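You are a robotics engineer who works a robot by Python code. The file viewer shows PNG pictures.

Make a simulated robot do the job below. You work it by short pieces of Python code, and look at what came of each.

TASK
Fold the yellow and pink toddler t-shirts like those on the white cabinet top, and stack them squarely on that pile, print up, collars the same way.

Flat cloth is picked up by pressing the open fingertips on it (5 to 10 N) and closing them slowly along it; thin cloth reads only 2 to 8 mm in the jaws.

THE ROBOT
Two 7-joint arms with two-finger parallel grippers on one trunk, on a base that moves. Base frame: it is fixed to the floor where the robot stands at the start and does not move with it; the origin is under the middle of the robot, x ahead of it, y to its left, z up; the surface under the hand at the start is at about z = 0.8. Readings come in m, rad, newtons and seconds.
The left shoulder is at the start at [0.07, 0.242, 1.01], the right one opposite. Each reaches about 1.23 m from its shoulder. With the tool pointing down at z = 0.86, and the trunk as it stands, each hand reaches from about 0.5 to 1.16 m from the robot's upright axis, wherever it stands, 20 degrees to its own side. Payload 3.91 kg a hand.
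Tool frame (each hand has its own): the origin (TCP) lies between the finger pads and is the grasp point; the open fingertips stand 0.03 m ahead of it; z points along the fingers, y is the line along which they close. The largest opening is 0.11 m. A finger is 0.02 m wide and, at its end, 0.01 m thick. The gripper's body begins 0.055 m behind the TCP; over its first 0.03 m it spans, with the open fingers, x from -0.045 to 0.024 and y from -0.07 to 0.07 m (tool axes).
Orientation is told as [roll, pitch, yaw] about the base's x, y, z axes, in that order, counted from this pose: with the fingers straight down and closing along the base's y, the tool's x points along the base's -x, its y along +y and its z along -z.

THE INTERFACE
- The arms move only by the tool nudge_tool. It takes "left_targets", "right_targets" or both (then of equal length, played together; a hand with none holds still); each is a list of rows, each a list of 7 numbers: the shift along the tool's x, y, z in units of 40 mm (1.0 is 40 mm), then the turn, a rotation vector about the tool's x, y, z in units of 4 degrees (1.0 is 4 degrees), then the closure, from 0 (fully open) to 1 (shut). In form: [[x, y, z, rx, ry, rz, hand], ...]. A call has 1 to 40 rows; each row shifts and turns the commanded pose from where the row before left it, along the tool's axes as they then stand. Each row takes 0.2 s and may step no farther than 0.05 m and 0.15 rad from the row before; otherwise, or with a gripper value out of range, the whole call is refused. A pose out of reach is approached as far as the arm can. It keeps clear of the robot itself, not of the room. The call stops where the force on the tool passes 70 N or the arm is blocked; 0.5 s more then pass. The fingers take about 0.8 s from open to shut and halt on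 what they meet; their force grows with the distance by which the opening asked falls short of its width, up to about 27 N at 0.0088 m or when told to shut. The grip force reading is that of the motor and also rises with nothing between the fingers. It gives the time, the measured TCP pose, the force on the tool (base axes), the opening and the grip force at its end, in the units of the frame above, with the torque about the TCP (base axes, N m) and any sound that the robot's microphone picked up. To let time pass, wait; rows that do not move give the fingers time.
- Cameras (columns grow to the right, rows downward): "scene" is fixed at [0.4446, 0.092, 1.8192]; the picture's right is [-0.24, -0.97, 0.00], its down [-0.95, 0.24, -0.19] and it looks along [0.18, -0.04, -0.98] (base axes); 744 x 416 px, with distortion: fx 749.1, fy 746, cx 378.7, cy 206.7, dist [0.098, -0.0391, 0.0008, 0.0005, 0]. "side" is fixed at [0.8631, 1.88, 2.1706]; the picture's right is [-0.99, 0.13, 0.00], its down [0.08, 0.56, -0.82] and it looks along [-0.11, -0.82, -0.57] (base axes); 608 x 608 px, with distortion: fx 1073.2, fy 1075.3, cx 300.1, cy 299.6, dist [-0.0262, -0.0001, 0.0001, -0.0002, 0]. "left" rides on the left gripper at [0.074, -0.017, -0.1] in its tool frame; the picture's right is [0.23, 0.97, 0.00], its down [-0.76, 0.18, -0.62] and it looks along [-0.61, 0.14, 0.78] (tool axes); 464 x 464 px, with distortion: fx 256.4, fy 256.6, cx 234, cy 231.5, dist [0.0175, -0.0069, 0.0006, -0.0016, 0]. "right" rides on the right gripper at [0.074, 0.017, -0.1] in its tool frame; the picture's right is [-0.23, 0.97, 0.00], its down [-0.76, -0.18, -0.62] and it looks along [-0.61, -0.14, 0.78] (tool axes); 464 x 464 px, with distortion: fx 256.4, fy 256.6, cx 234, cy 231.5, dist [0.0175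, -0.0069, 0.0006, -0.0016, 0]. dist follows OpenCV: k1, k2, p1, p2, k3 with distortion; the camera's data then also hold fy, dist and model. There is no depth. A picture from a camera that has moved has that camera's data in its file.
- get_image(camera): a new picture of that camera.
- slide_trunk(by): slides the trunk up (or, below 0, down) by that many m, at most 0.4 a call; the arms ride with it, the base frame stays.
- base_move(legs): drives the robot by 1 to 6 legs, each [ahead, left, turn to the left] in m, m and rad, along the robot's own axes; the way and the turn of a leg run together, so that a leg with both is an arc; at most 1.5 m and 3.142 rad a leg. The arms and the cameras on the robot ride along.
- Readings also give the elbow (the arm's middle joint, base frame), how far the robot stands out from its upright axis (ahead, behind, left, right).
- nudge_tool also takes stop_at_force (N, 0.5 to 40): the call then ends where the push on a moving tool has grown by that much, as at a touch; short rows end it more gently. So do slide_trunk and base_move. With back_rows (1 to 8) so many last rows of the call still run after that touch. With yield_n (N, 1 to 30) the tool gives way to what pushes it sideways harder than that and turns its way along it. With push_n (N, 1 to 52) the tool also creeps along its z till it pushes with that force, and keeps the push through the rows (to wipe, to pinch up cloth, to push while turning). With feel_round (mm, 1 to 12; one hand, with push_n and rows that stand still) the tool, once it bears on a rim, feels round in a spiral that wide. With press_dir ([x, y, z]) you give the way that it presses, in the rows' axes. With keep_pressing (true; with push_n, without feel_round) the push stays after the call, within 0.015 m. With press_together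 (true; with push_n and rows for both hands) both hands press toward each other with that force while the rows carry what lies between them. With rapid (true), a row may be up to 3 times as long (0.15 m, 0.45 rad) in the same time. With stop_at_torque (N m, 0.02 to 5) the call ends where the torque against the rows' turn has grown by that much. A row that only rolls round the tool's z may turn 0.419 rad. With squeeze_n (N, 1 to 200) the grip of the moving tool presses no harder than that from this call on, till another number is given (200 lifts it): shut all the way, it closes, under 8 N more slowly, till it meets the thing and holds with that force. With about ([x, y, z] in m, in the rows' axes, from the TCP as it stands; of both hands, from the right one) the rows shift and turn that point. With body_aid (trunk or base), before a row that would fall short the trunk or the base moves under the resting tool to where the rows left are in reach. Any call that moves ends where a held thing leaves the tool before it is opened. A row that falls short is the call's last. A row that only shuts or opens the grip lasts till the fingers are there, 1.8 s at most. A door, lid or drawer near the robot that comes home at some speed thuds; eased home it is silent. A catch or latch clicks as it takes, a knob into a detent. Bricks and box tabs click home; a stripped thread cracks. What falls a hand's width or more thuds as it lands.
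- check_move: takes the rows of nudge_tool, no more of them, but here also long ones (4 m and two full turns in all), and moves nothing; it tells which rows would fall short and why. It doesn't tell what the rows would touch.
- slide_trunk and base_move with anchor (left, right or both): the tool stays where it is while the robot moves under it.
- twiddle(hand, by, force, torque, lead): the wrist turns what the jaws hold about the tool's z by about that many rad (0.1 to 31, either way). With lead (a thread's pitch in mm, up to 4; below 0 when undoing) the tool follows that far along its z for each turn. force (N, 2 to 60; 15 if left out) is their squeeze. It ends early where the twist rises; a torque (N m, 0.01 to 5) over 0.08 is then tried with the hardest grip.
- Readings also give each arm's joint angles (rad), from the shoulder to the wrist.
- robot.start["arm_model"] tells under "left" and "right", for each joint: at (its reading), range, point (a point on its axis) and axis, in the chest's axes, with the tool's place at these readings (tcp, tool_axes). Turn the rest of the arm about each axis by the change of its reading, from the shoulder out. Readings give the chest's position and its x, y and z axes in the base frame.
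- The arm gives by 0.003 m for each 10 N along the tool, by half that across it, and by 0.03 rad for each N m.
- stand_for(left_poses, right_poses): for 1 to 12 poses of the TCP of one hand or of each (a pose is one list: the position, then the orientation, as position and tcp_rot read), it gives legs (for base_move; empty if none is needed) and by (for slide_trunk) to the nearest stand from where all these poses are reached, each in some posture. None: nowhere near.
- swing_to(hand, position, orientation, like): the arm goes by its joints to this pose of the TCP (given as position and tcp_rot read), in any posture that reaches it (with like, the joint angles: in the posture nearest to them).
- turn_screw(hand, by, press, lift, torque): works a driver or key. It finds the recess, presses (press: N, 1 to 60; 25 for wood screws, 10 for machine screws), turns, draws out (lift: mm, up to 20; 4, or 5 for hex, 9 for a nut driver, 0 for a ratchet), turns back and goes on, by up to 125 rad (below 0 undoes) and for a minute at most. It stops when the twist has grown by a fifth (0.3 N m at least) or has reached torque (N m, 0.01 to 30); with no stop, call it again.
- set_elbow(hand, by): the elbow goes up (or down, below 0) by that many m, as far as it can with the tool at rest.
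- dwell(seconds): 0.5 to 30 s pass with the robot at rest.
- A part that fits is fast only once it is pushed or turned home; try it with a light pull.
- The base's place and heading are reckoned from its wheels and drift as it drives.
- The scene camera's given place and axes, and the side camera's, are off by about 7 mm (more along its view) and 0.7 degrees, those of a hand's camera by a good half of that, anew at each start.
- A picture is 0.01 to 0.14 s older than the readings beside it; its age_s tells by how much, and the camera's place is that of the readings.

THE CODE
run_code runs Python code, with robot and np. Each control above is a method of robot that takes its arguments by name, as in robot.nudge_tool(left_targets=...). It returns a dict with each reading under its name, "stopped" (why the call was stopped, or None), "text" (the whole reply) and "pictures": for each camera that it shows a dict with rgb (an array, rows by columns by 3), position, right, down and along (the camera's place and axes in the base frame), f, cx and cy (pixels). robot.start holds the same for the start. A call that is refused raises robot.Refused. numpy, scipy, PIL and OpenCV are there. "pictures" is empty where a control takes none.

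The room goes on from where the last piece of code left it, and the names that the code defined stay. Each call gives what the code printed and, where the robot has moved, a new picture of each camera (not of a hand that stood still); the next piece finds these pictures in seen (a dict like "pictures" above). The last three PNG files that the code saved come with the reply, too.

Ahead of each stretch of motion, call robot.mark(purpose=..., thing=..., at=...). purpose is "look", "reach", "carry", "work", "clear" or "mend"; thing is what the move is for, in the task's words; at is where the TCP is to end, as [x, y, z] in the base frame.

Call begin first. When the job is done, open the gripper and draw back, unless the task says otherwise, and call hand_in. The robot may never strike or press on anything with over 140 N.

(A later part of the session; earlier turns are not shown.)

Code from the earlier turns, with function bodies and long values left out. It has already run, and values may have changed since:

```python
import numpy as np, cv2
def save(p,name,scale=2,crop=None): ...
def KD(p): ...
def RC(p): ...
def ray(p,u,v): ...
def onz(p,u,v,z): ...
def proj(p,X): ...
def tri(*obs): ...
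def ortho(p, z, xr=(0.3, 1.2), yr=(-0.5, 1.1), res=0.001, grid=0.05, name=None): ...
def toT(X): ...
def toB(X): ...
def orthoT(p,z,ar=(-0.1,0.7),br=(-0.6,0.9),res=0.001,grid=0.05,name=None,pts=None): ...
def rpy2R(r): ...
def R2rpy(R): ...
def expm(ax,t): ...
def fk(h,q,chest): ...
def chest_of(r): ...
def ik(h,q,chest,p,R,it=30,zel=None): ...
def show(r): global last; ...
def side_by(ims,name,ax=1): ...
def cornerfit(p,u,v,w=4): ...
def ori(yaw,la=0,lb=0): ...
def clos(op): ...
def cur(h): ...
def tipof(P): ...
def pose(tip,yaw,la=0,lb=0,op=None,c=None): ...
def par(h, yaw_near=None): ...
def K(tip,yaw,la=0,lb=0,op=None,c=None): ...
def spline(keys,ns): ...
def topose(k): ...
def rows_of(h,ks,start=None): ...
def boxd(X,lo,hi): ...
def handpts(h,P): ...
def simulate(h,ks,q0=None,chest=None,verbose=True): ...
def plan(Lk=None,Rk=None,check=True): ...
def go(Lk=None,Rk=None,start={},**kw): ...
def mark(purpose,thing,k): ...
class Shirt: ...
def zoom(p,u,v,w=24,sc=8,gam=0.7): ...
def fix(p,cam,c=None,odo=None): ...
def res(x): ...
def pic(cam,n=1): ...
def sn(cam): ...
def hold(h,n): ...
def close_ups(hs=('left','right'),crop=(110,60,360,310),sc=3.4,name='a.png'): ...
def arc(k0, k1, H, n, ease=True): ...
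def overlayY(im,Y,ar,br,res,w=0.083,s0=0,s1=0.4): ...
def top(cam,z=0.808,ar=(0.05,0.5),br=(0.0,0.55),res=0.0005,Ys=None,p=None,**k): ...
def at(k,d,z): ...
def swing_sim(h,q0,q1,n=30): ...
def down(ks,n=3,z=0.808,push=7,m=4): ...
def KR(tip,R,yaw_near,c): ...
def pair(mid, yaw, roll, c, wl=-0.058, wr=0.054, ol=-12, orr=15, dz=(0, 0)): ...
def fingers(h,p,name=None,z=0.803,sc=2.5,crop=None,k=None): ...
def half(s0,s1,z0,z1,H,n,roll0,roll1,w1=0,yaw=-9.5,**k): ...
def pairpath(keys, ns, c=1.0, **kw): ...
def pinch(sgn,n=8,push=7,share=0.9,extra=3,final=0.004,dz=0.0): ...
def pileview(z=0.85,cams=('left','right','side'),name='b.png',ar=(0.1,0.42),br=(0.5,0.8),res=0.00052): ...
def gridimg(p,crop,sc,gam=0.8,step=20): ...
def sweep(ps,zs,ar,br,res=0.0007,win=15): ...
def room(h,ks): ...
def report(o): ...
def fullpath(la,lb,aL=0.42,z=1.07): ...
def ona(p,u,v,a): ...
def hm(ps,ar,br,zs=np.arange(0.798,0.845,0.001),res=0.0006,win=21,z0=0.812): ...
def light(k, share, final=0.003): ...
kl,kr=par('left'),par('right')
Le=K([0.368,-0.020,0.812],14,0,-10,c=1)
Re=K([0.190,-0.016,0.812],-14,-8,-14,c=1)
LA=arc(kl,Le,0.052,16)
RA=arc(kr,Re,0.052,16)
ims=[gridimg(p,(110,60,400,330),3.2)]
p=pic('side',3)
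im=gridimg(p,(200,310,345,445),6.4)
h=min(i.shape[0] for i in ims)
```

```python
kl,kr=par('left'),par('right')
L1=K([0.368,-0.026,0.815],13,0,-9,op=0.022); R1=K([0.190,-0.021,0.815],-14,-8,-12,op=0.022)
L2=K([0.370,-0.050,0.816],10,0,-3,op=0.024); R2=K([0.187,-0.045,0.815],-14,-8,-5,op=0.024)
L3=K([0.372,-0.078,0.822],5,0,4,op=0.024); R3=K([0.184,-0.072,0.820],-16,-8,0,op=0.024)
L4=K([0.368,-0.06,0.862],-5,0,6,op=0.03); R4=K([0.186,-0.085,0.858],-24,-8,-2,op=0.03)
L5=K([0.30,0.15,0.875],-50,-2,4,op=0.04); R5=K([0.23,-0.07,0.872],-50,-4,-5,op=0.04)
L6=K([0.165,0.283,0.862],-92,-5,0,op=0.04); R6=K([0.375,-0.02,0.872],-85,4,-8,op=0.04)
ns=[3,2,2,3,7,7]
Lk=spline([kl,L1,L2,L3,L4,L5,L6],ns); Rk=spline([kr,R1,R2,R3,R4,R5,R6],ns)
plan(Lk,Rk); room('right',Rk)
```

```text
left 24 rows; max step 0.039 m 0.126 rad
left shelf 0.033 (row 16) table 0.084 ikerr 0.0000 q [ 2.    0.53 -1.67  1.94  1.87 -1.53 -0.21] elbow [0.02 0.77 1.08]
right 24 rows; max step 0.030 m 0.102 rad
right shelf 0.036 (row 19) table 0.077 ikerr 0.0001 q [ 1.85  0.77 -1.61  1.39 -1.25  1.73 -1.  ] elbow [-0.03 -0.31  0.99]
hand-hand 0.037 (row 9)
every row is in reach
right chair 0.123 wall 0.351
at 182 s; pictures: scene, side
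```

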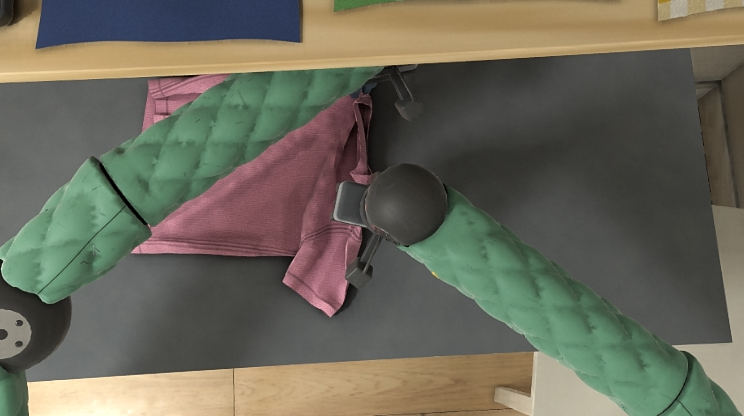

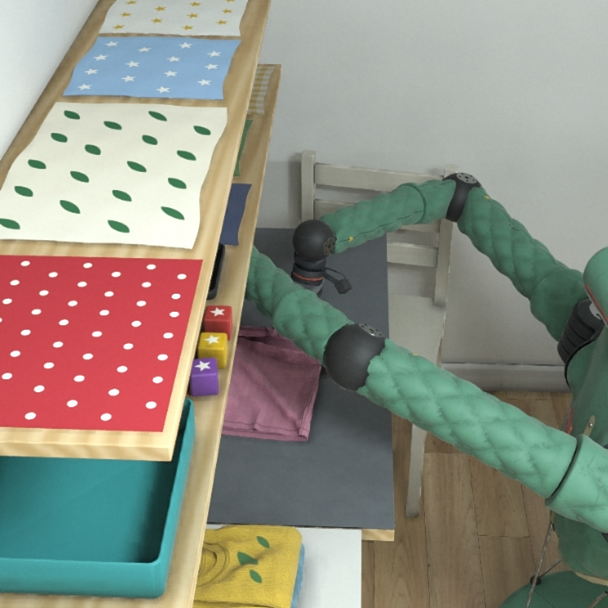

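```python
L5=K([0.30,0.15,0.868],-50,-2,4,op=0.04); R5=K([0.23,-0.07,0.866],-50,-4,-5,op=0.04);R6=K([0.375,-0.02,0.866],-85,4,-8,op=0.04)
Lk=spline([kl,L1,L2,L3,L4,L5,L6],ns); Rk=spline([kr,R1,R2,R3,R4,R5,R6],ns)
mark('clear','pink t-shirt',R4)
go(Lk[:10],Rk[:10])
ims=[top(c,0.808,(0.03,0.53),(-0.1,0.34),0.0008) for c in('scene','left','right')]
side_by(ims,'b.png')
```

```text
t 184.5 stopped None
left T [ 0.3678 -0.057   0.8902] rpyT [-5.9 -0.9 -4.9] F [-0.3, 0.5, 0.5] open 0.0305 gf 0.0 
    q [1.922, -0.229, -1.768, 0.808, 2.051, -1.511, 0.932] elb [0.0666 0.3758 1.053 ]
right T [ 0.1813 -0.0869  0.8869] rpyT [  5.2  -6.4 -24.1] F [-0.1, 0.3, -0.4] open 0.03 gf 0.1 
    q [1.887, 1.169, -1.538, 2.012, -1.41, 1.686, -1.876] elb [-0.1953 -0.4326  0.958 ]
  | left joints allow a turn about the tool's z of: [3.84, -2.094]
  | right joints allow a turn about the tool's z of: [4.887, -1.047]
left now [ 0.368  -0.0602  0.8604 -4.9144 -0.4095  5.9579  0.7273] miss [ 0.     -0.0002 -0.0016  0.0856 -0.4095 -0.0421]
right now [  0.1855  -0.0857   0.8572 -23.7688  -7.9736  -2.1617   0.7273] miss [-0.0005 -0.0007 -0.0008  0.2312  0.0264 -0.1617]
at 185 s; pictures: scene, right, left, side, b.png
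```

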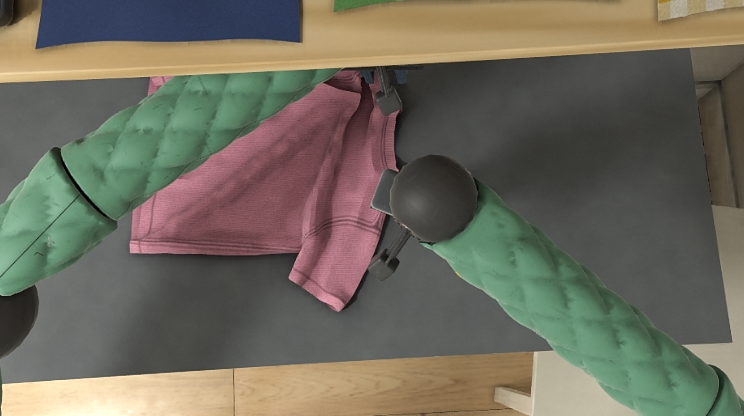

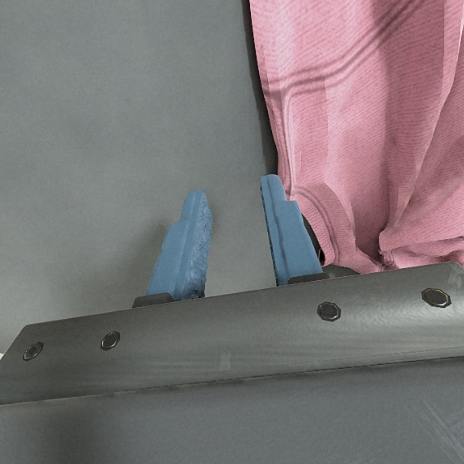

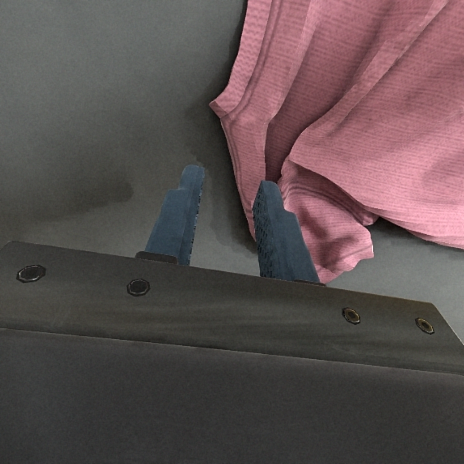

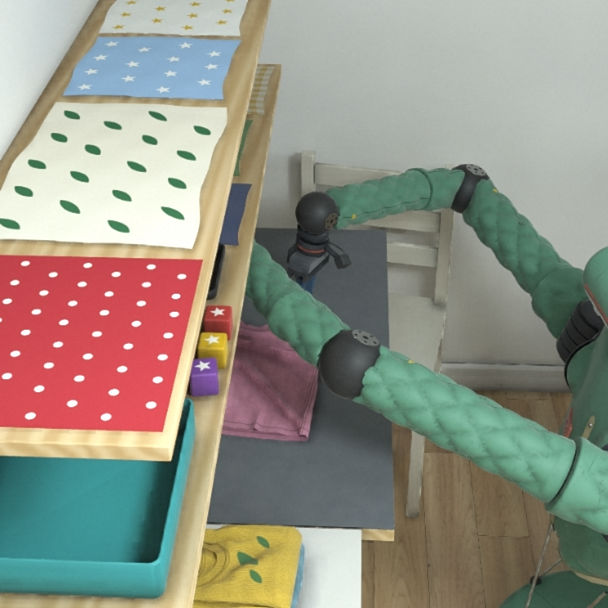

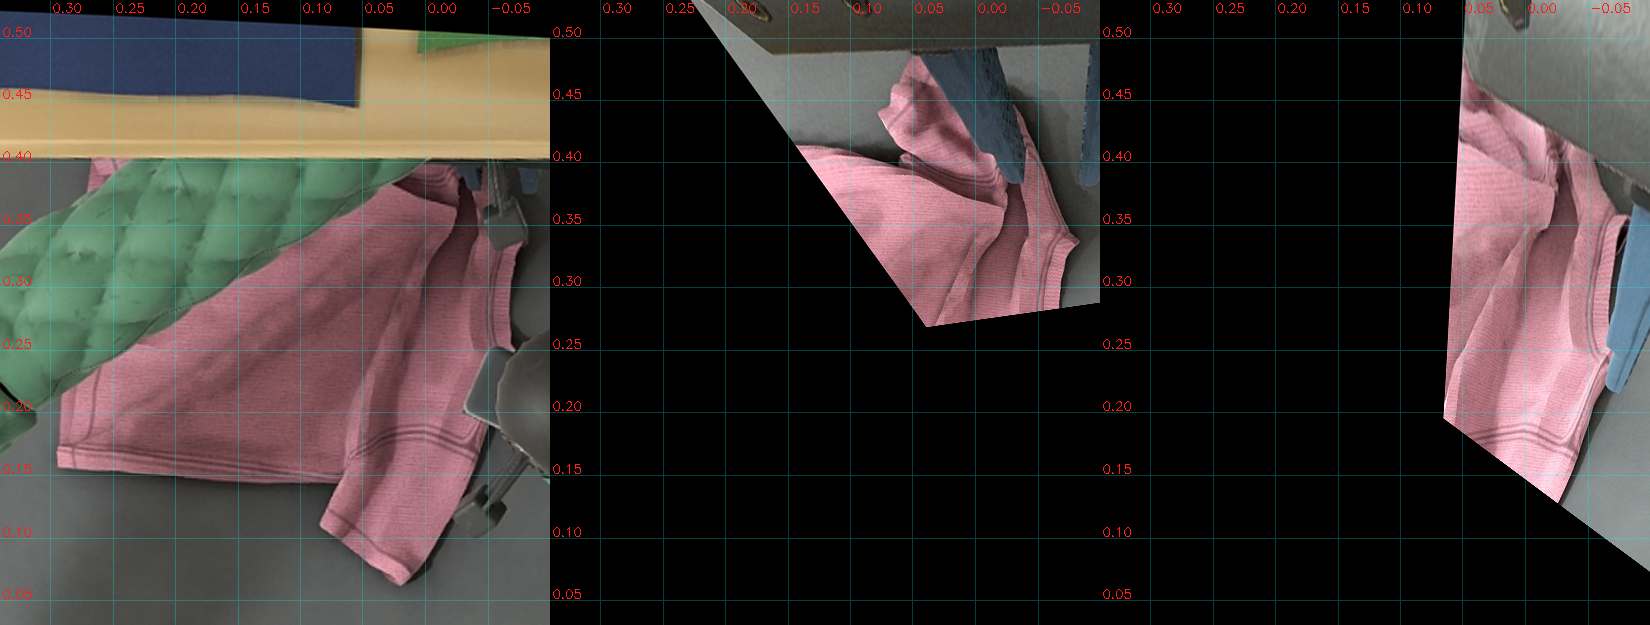

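```python
mark('mend','hem corners of the pink t-shirt',L6)
go(Lk[10:],Rk[10:])
ims=[top(c,0.808,(0.03,0.53),(-0.1,0.34),0.0008) for c in('scene','left','right')]
side_by(ims,'b.png')
```

```text
t 188.5 stopped None
left T [0.163  0.2847 0.8915] rpyT [  4.6   0.2 -92.1] F [-0.3, -0.2, 0.4] open 0.0384 gf 0.0 
    q [2.018, 0.525, -1.677, 1.95, 1.883, -1.527, -0.201] elb [0.0203 0.7731 1.087 ]
right T [ 0.3776 -0.0245  0.8966] rpyT [ -3.2   8.4 -85.5] F [0.4, 0.3, 0.1] open 0.0391 gf 0.0 
    q [1.862, 0.791, -1.62, 1.419, -1.244, 1.719, -0.995] elb [-0.0374 -0.3093  0.996 ]
  | left joints allow a turn about the tool's z of: [2.793, -3.665]
  | right joints allow a turn about the tool's z of: [4.189, -1.92]
left now [  0.1654   0.2847   0.8616 -92.1378  -4.589   -0.0583   0.6364] miss [ 0.0004  0.0017 -0.0004 -0.1378  0.411  -0.0583]
right now [  0.3756  -0.0202   0.867  -85.3033   3.8647  -8.1377   0.6364] miss [ 0.0006 -0.0002  0.001  -0.3033 -0.1353 -0.1377]
at 189 s; pictures: scene, right, left, side, b.png
```

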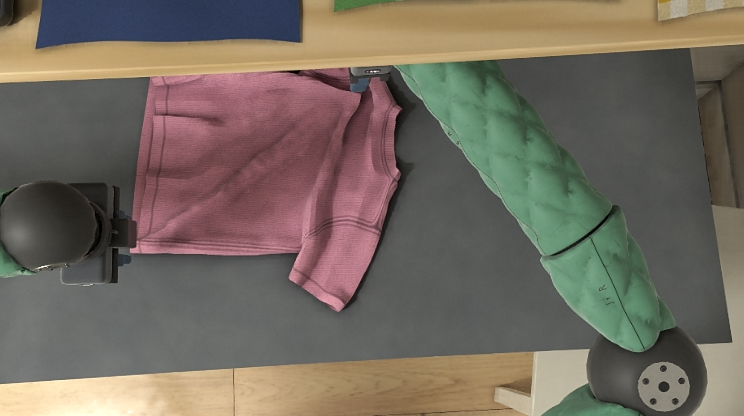

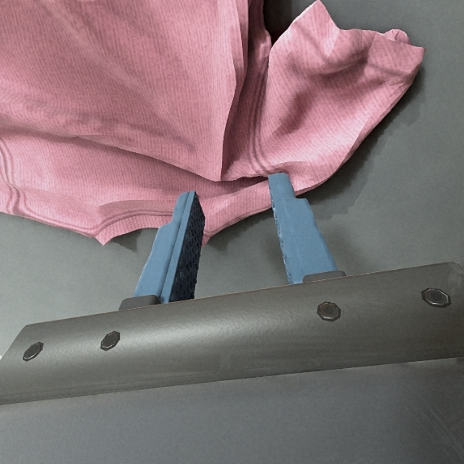

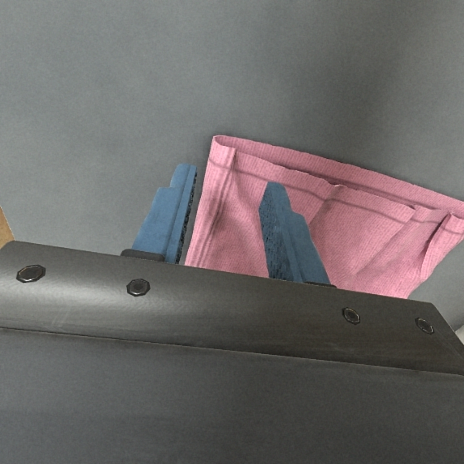

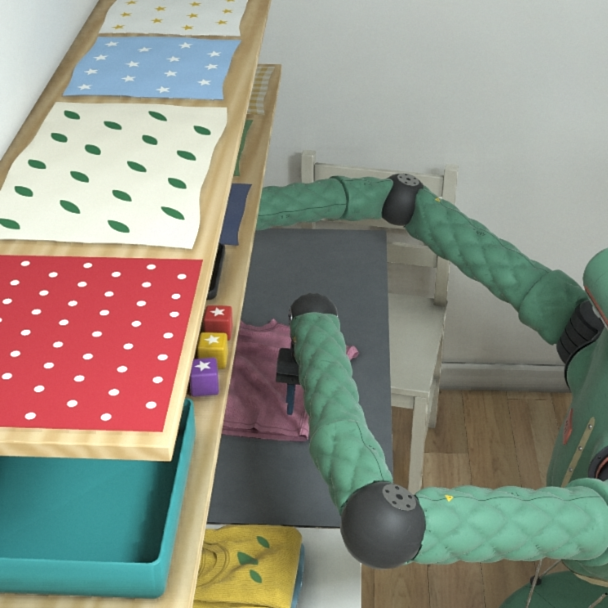

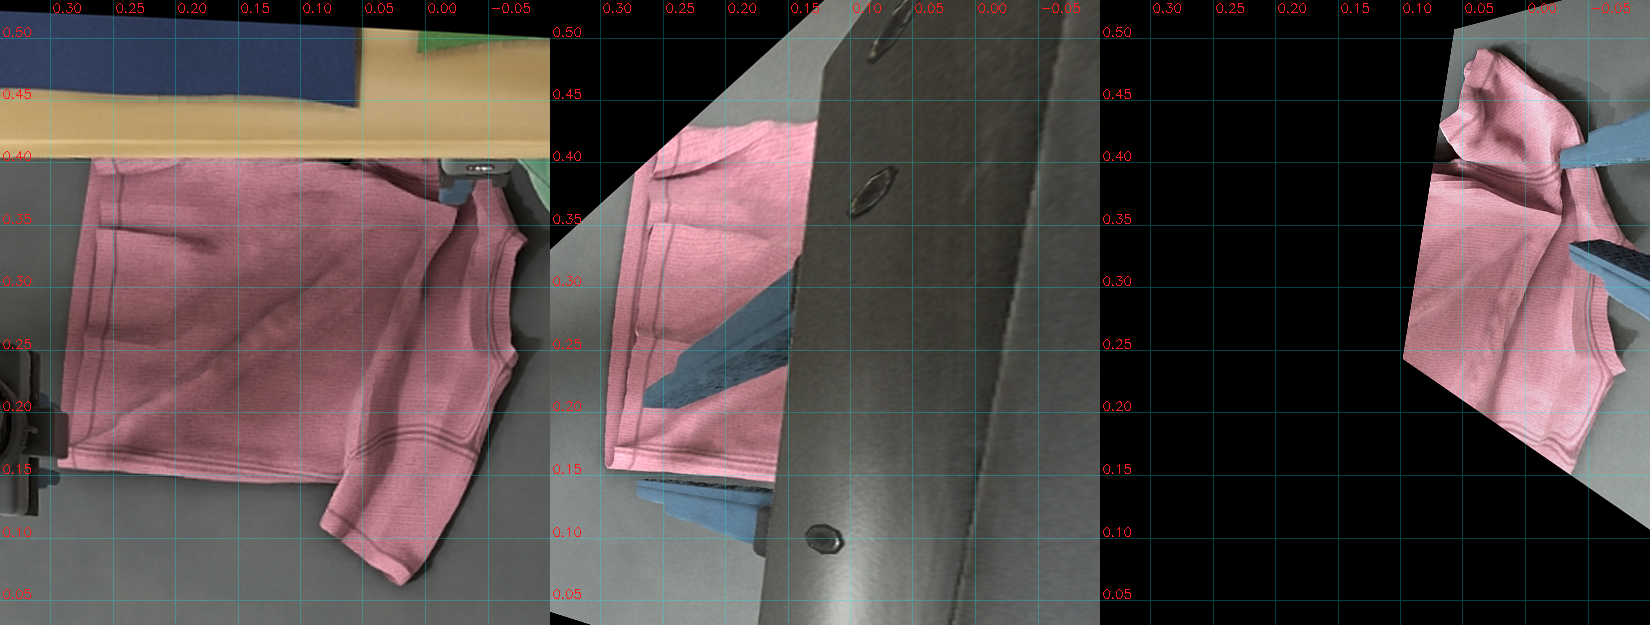

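```python
R7=K([0.395,0.243,0.858],-95,2,-4,op=0.07)
Rk=spline([par('right'),R7],[8]); 
u=np.linspace(0,1,9)[1:]; u=0.4*u+0.6*(3*u*u-2*u**3); Rk=par('right')+np.outer(u,R7-par('right'))
plan(hold('left',8),Rk)
mark('mend','hem corners of the pink t-shirt',R7)
go(None,Rk)
pl,pr,ps_=pic('left',3),pic('right',3),pic('scene',3)
side_by([top('left',0.808,(0.11,0.46),(0.17,0.33),0.0004,p=pl),top('right',0.808,(0.11,0.46),(0.17,0.33),0.0004,p=pr),top('scene',0.808,(0.11,0.46),(0.17,0.33),0.0004,p=ps_)],'a.png')
close_ups(crop=(80,20,400,300),sc=2.7,name='b.png')
```

```text
left 8 rows; max step 0.000 m 0.000 rad
left shelf 0.094 (row 0) table 0.136 ikerr 0.0000 q [ 2.01  0.53 -1.68  1.94  1.88 -1.53 -0.22] elbow [0.02 0.77 1.08]
right 8 rows; max step 0.043 m 0.030 rad
right shelf 0.043 (row 0) table 0.131 ikerr 0.0000 q [ 1.86  0.41 -1.65  1.32 -1.26  1.64 -0.58] elbow [ 0.07 -0.14  1.02]
hand-hand 0.112 (row 7)
every row is in reach
t 191.4 stopped None
left T [0.163  0.2858 0.8919] rpyT [  4.7   0.1 -92.1] F [-0.3, 0.2, 0.5] open 0.0384 gf 0.1 
    q [2.018, 0.524, -1.677, 1.95, 1.883, -1.527, -0.201] elb [0.0194 0.7729 1.088 ]
right T [0.3959 0.2403 0.8859] rpyT [ -2.5   3.6 -95.2] F [0.2, 0.7, -0.1] open 0.071 gf 0.1 
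    q [1.862, 0.429, -1.644, 1.346, -1.262, 1.641, -0.56] elb [ 0.0604 -0.1423  1.024 ]
  | right joints allow a turn about the tool's z of: [3.84, -2.443]
right now [  0.3947   0.2423   0.856  -95.1431   2.1839  -3.822    0.3636] miss [-0.0003 -0.0007 -0.002  -0.1431  0.1839  0.178 ]
at 191 s; pictures: scene, right, side, a.png, b.png
```

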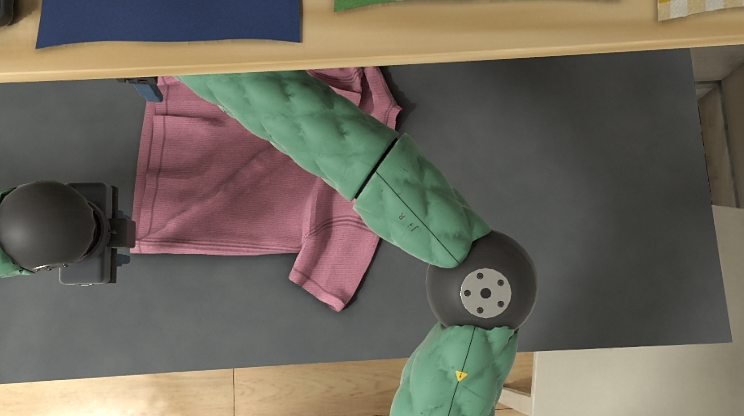

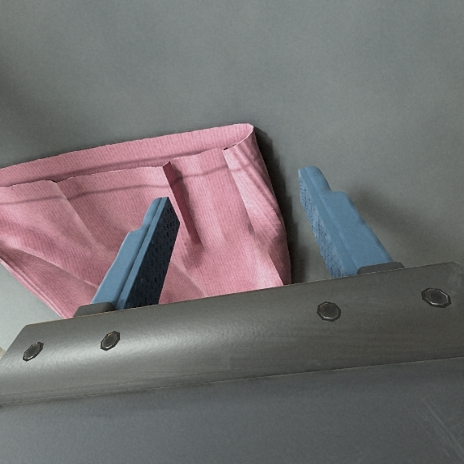

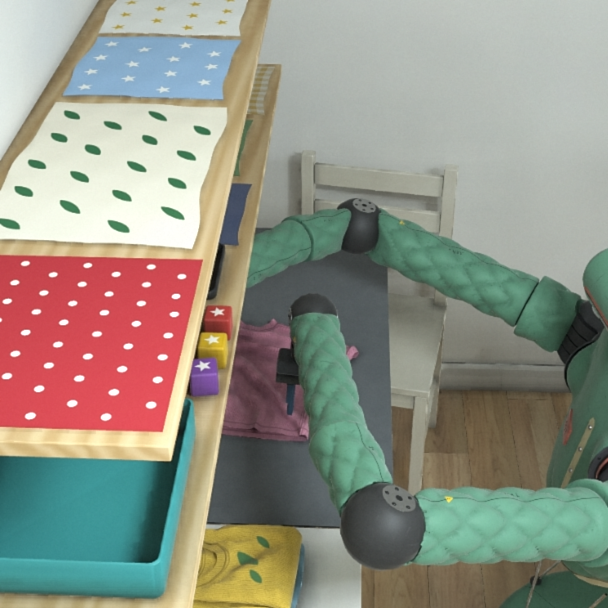

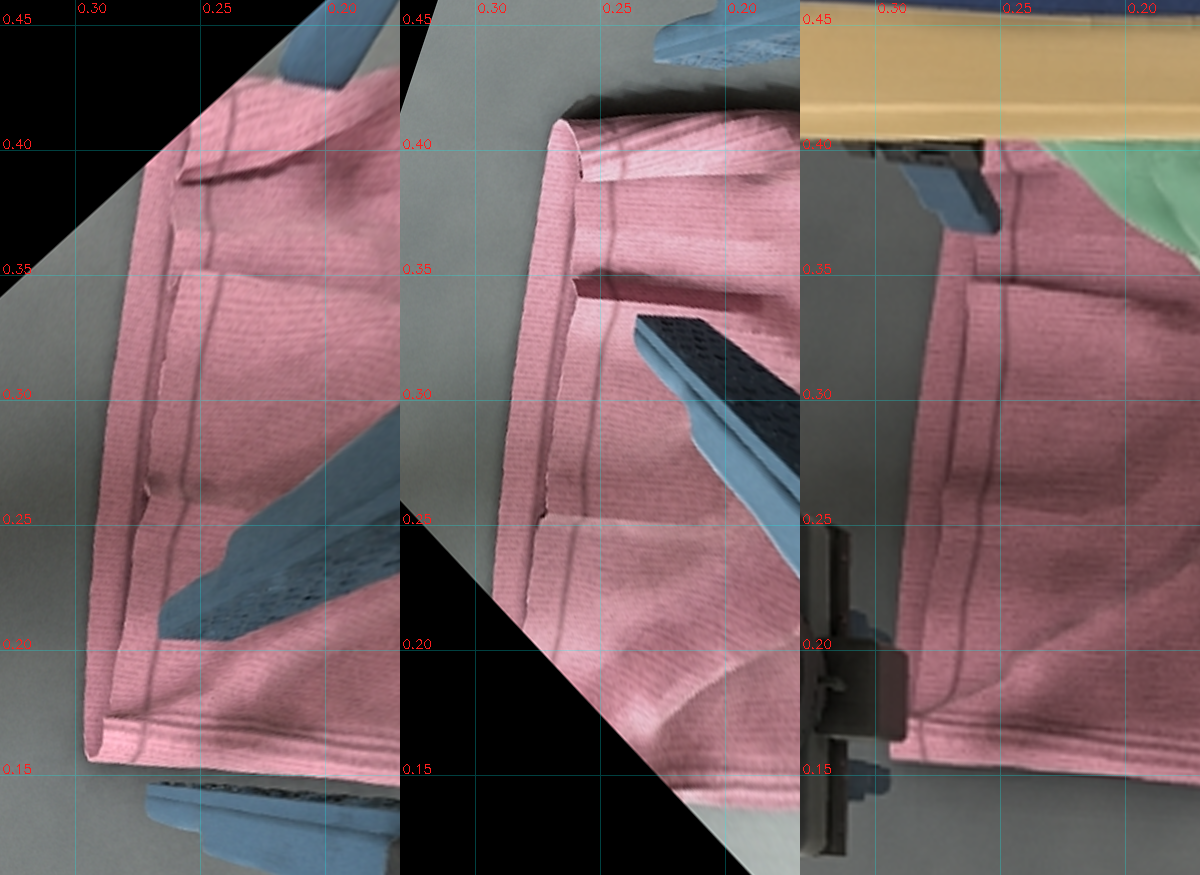

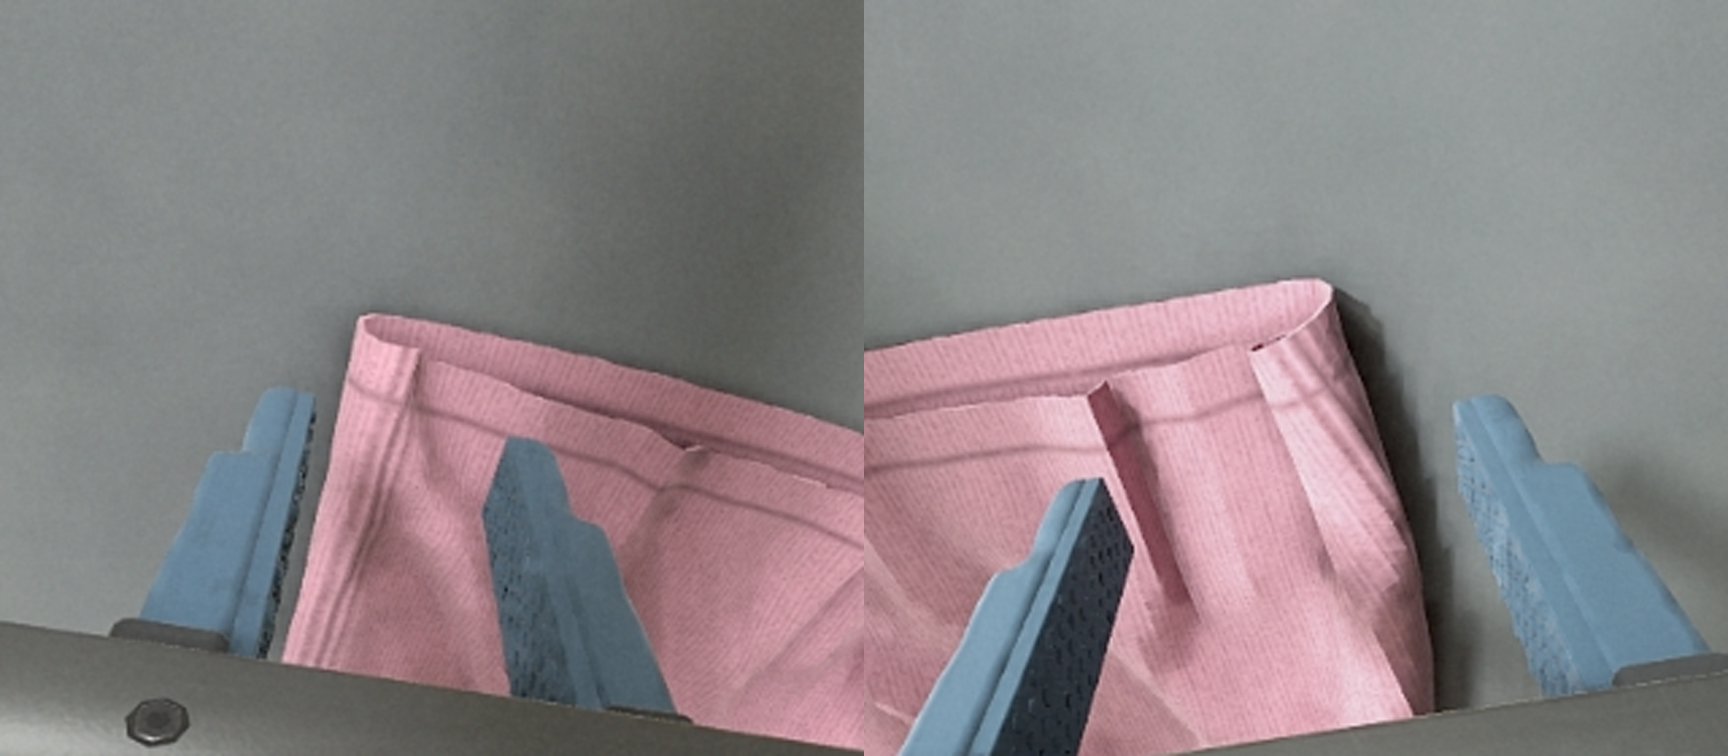

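```python
Ld=K([0.167,0.272,0.81],-94,-2,0,op=0.07); Rd=K([0.401,0.243,0.81],-95,0,-3,op=0.044)
side_by([fingers('left',pl,sc=3,crop=(110,60,360,310),k=np.r_[Ld[:2],0.808,Ld[3:]]),fingers('right',pr,sc=3,crop=(110,60,360,310),k=np.r_[Rd[:2],0.808,Rd[3:]])],'c.png')
```

```text
at 191 s; pictures: c.png
```

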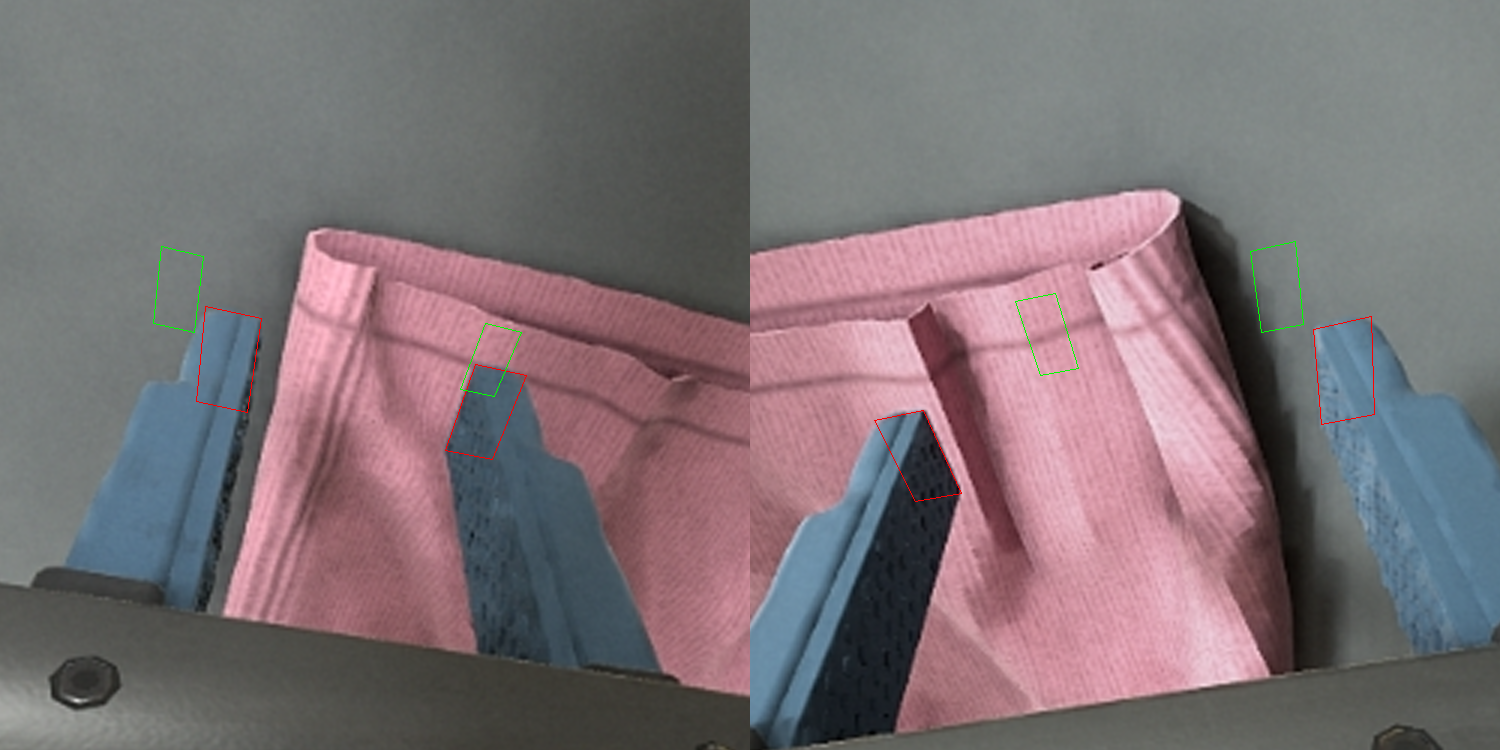

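```python
Ld[1]-=0.002; Rd[1]-=0.001
mark('mend','hem corners of the pink t-shirt',Ld)
down({'left':Ld,'right':Rd},n=5,z=0.808,push=3,m=3)
kl,kr=par('left'),par('right')
Lw=kl.copy(); Lw[:2]+=[-0.017,0.012]; Lw[6]=clos(0.036)
Rw=kr.copy(); Rw[:2]+=[0.007,0.011]; Rw[6]=clos(0.040)
go(spline([kl,Lw],[7]),spline([kr,Rw],[7]),push_n=3)
close_ups(crop=(80,20,400,300),sc=2.7,name='b.png')
```

```text
t 193.5 stopped None
left T [0.1662 0.2684 0.8376] rpyT [  2.5   0.2 -94. ] F [-0.2, 0.4, 0.6] open 0.0696 gf 0.1 
    q [1.957, 0.49, -1.709, 1.946, 1.85, -1.487, -0.213] elb [0.0388 0.7562 1.061 ]
right T [0.401  0.2397 0.8376] rpyT [ -0.2   3.2 -94.8] F [0.2, 0.7, -0.1] open 0.0442 gf 0.0 
    q [1.831, 0.44, -1.679, 1.384, -1.316, 1.567, -0.555] elb [ 0.0625 -0.148   1.006 ]
  | left joints allow a turn about the tool's z of: [2.793, -3.84]
  | right joints allow a turn about the tool's z of: [3.665, -2.443]
left now [  0.1675   0.2684   0.8076 -94.0232  -2.5269   0.0054   0.3636] miss [ 0.0005 -0.0016 -0.0004 -0.0232 -0.5269  0.0054]
right now [  0.401    0.2414   0.8076 -94.8167  -0.0983  -3.2117   0.6   ] miss [ 0.     -0.0006 -0.0004  0.1833 -0.0983 -0.2117]
t 194.4 stopped None
left T [0.166  0.2683 0.8354] rpyT [  2.4   0.2 -94. ] F [-0.4, 0.1, 0.5] open 0.0696 gf 0.0 
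    q [1.955, 0.49, -1.71, 1.948, 1.848, -1.485, -0.211] elb [0.0398 0.7564 1.06  ]
right T [0.4011 0.2397 0.8341] rpyT [ -0.2   3.2 -94.8] F [0.5, 0.7, 0.2] open 0.0442 gf 0.0 
    q [1.827, 0.442, -1.681, 1.386, -1.319, 1.564, -0.555] elb [ 0.0626 -0.149   1.004 ]
  | left joints allow a turn about the tool's z of: [2.793, -3.84]
  | right joints allow a turn about the tool's z of: [3.665, -2.443]
left now [  0.1673   0.2684   0.8054 -94.0242  -2.4166  -0.0598   0.3636] miss [-0.0003 -0.     -0.0022 -0.001   0.1103 -0.0652]
right now [  0.4011   0.2414   0.8041 -94.8167  -0.0983  -3.2117   0.6   ] miss [ 0.0001  0.     -0.0035  0.      0.      0.    ]
t 196.8 stopped None
left T [0.1506 0.2797 0.8313] rpyT [  2.4   0.2 -94. ] F [0.3, -0.8, 2.9] open 0.0358 gf 0.9 
    q [1.951, 0.518, -1.707, 1.993, 1.843, -1.484, -0.194] elb [0.0342 0.7696 1.057 ]
right T [0.4079 0.2509 0.8325] rpyT [ -0.2   2.8 -94.8] F [0.7, -0.9, 5.3] open 0.0396 gf 0.0 
    q [1.822, 0.414, -1.681, 1.354, -1.323, 1.566, -0.56] elb [ 0.0693 -0.1355  1.003 ]
  | left joints allow a turn about the tool's z of: [2.793, -3.665]
  | right joints allow a turn about the tool's z of: [3.665, -2.443]
left now [  0.1518   0.2797   0.8013 -94.0242  -2.4166  -0.0598   0.6727] miss [ 0.0015 -0.0007 -0.0041  0.      0.      0.    ]
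right now [  0.408    0.2524   0.8025 -94.76    -0.0618  -2.8121   0.6364] miss [-0.0002 -0.     -0.0016  0.0567  0.0365  0.3996]
at 197 s; pictures: scene, right, left, side, b.png
```

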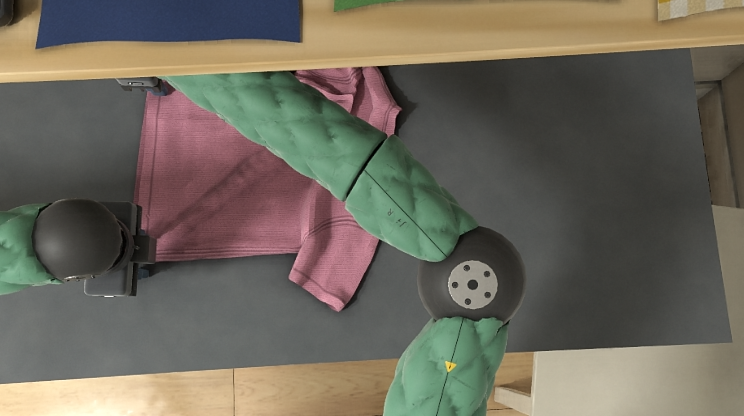

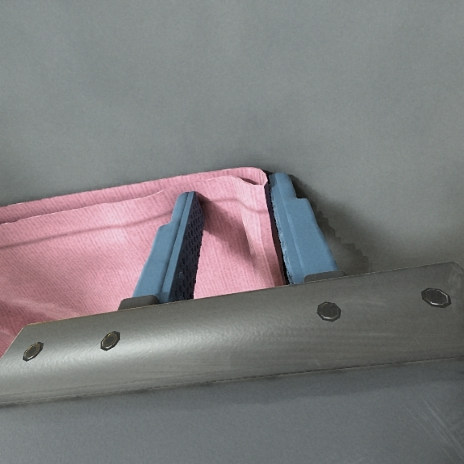

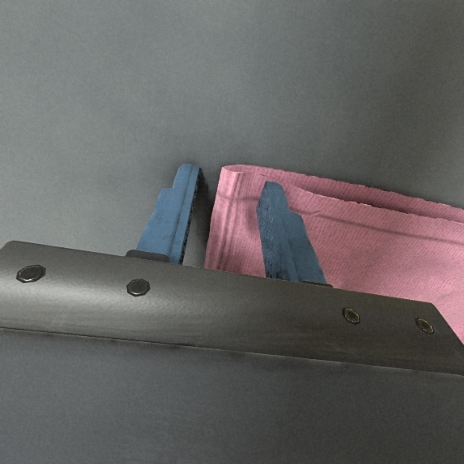

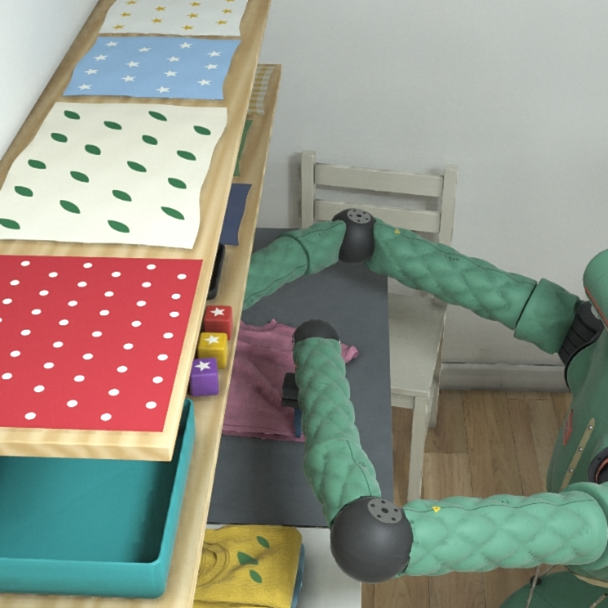

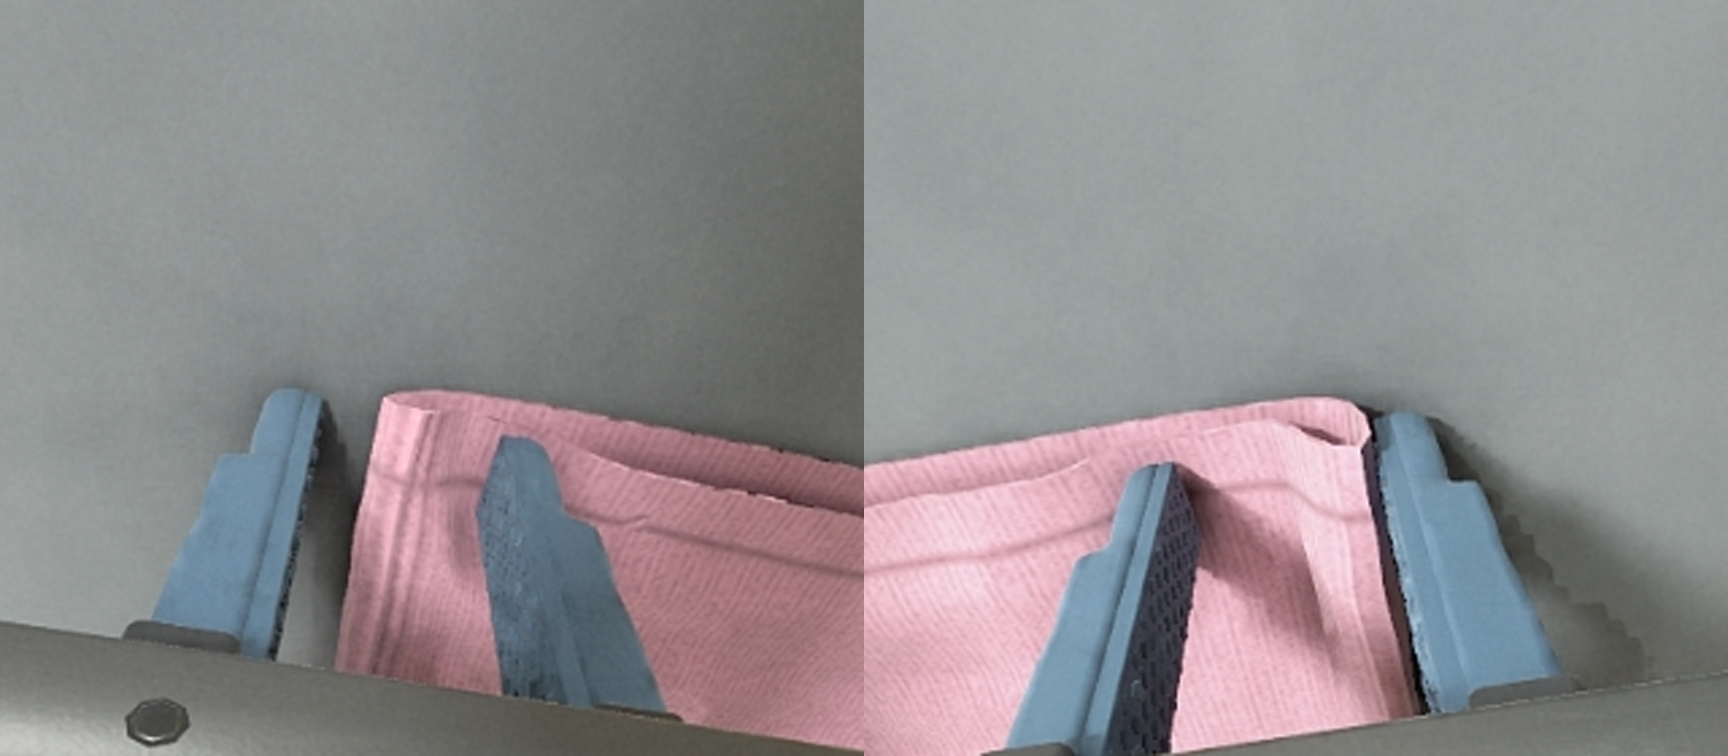

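```python
pinch({'left':1,'right':-1},n=7,push=6,share=0.95)
close_ups(crop=(80,20,400,300),sc=2.7,name='b.png')
```

```text
t 203.8 stopped None
left T [0.1651 0.2797 0.8318] rpyT [  2.3   0.  -94. ] F [-0.2, -0.3, 6.2] open 0.0029 gf 6.5 
    q [1.939, 0.513, -1.702, 1.96, 1.84, -1.492, -0.218] elb [0.0375 0.7682 1.052 ]
right T [0.3918 0.2529 0.8326] rpyT [ -0.2   2.7 -94.5] F [1.2, 1.0, 6.0] open 0.0041 gf 6.4 
    q [1.826, 0.429, -1.679, 1.403, -1.323, 1.566, -0.532] elb [ 0.0656 -0.1433  1.004 ]
  | left joints allow a turn about the tool's z of: [2.793, -3.665]
  | right joints allow a turn about the tool's z of: [3.84, -2.443]
left [  0.1663   0.2796   0.8018 -94.0194  -2.2862   0.1606   1.    ]
right [  0.3918   0.2544   0.8026 -94.5297   0.0156  -2.7026   1.    ]
at 204 s; pictures: scene, right, left, side, b.png
```

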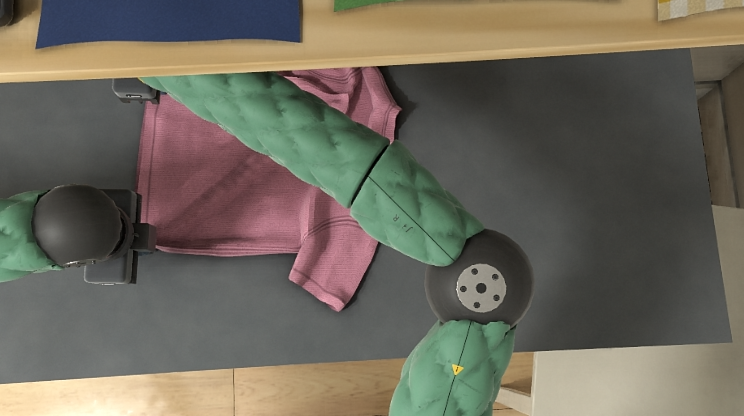

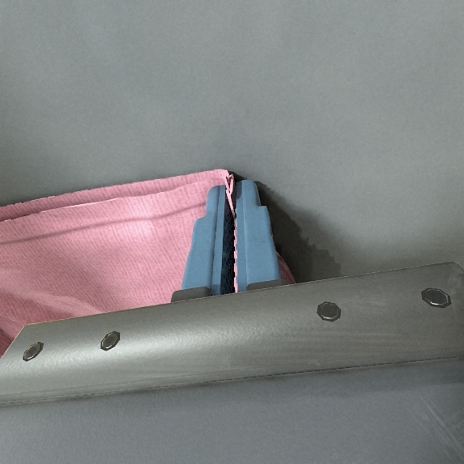

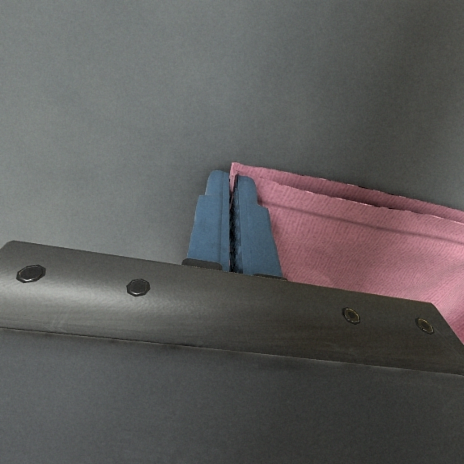

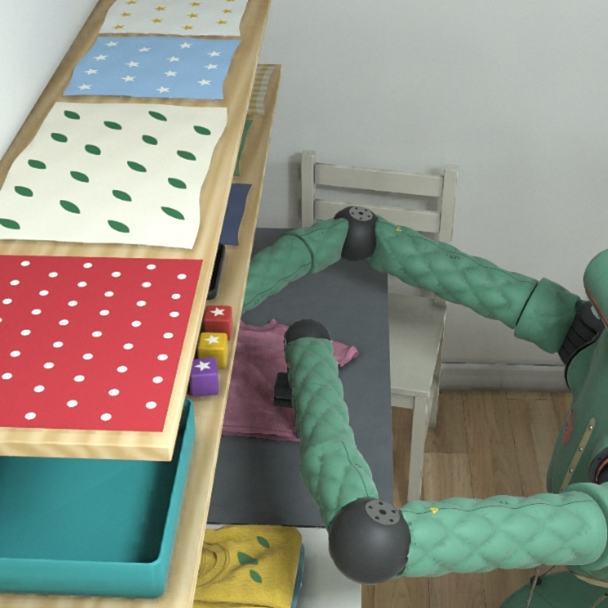

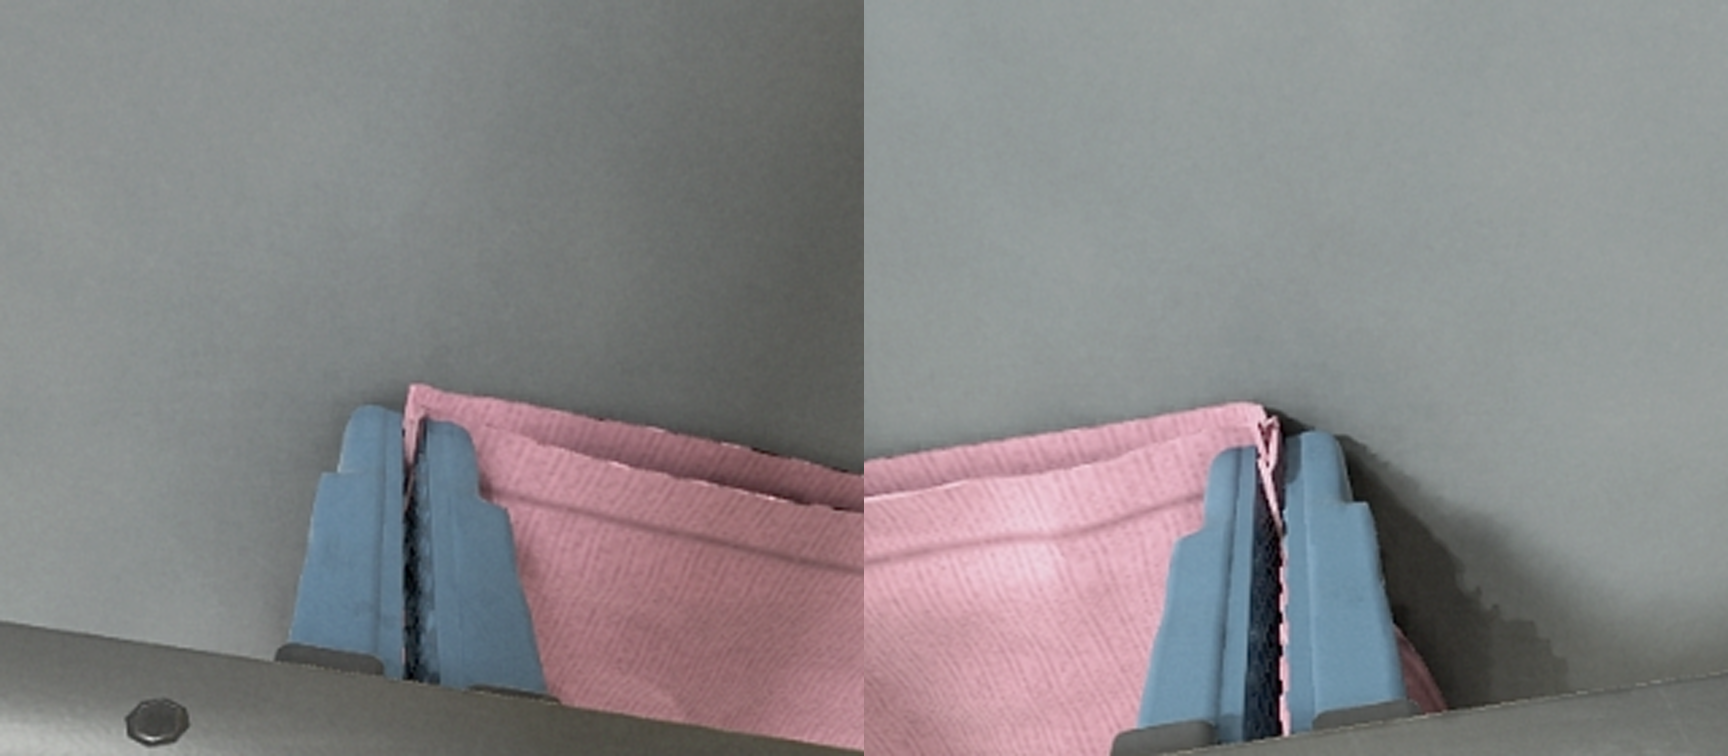

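```python
kl,kr=par('left'),par('right')
La=kl.copy(); La[2]=0.806; Ra=kr.copy(); Ra[2]=0.806
Lb=K([0.163,0.305,0.826],-93,-3,2,c=1); Rb=K([0.391,0.288,0.826],-93,1,-1,c=1)
Lc=K([0.162,0.385,0.828],-90,-3,2,c=1); Rc=K([0.391,0.384,0.828],-90,1,-1,c=1)
Le=K([0.162,0.415,0.812],-90,-3,0,c=1); Re=K([0.391,0.415,0.812],-90,1,-3,c=1)
Lk=spline([kl,La,Lb,Lc,Le],[2,4,6,4]); Rk=spline([kr,Ra,Rb,Rc,Re],[2,4,6,4])
plan(Lk,Rk,True)
```

```text
left 16 rows; max step 0.015 m 0.013 rad
left shelf 0.116 (row 11) table 0.080 ikerr 0.0001 q [ 1.96  0.77 -1.72  2.05  1.82 -1.53 -0.3 ] elbow [-0.03  0.88  1.03]
right 16 rows; max step 0.018 m 0.015 rad
right shelf 0.079 (row 11) table 0.082 ikerr 0.0001 q [ 1.81  0.16 -1.66  1.19 -1.3   1.58 -0.55] elbow [ 0.1 -0.   1. ]
hand-hand 0.096 (row 11)
every row is in reach
at 204 s; pictures: scene, side
```

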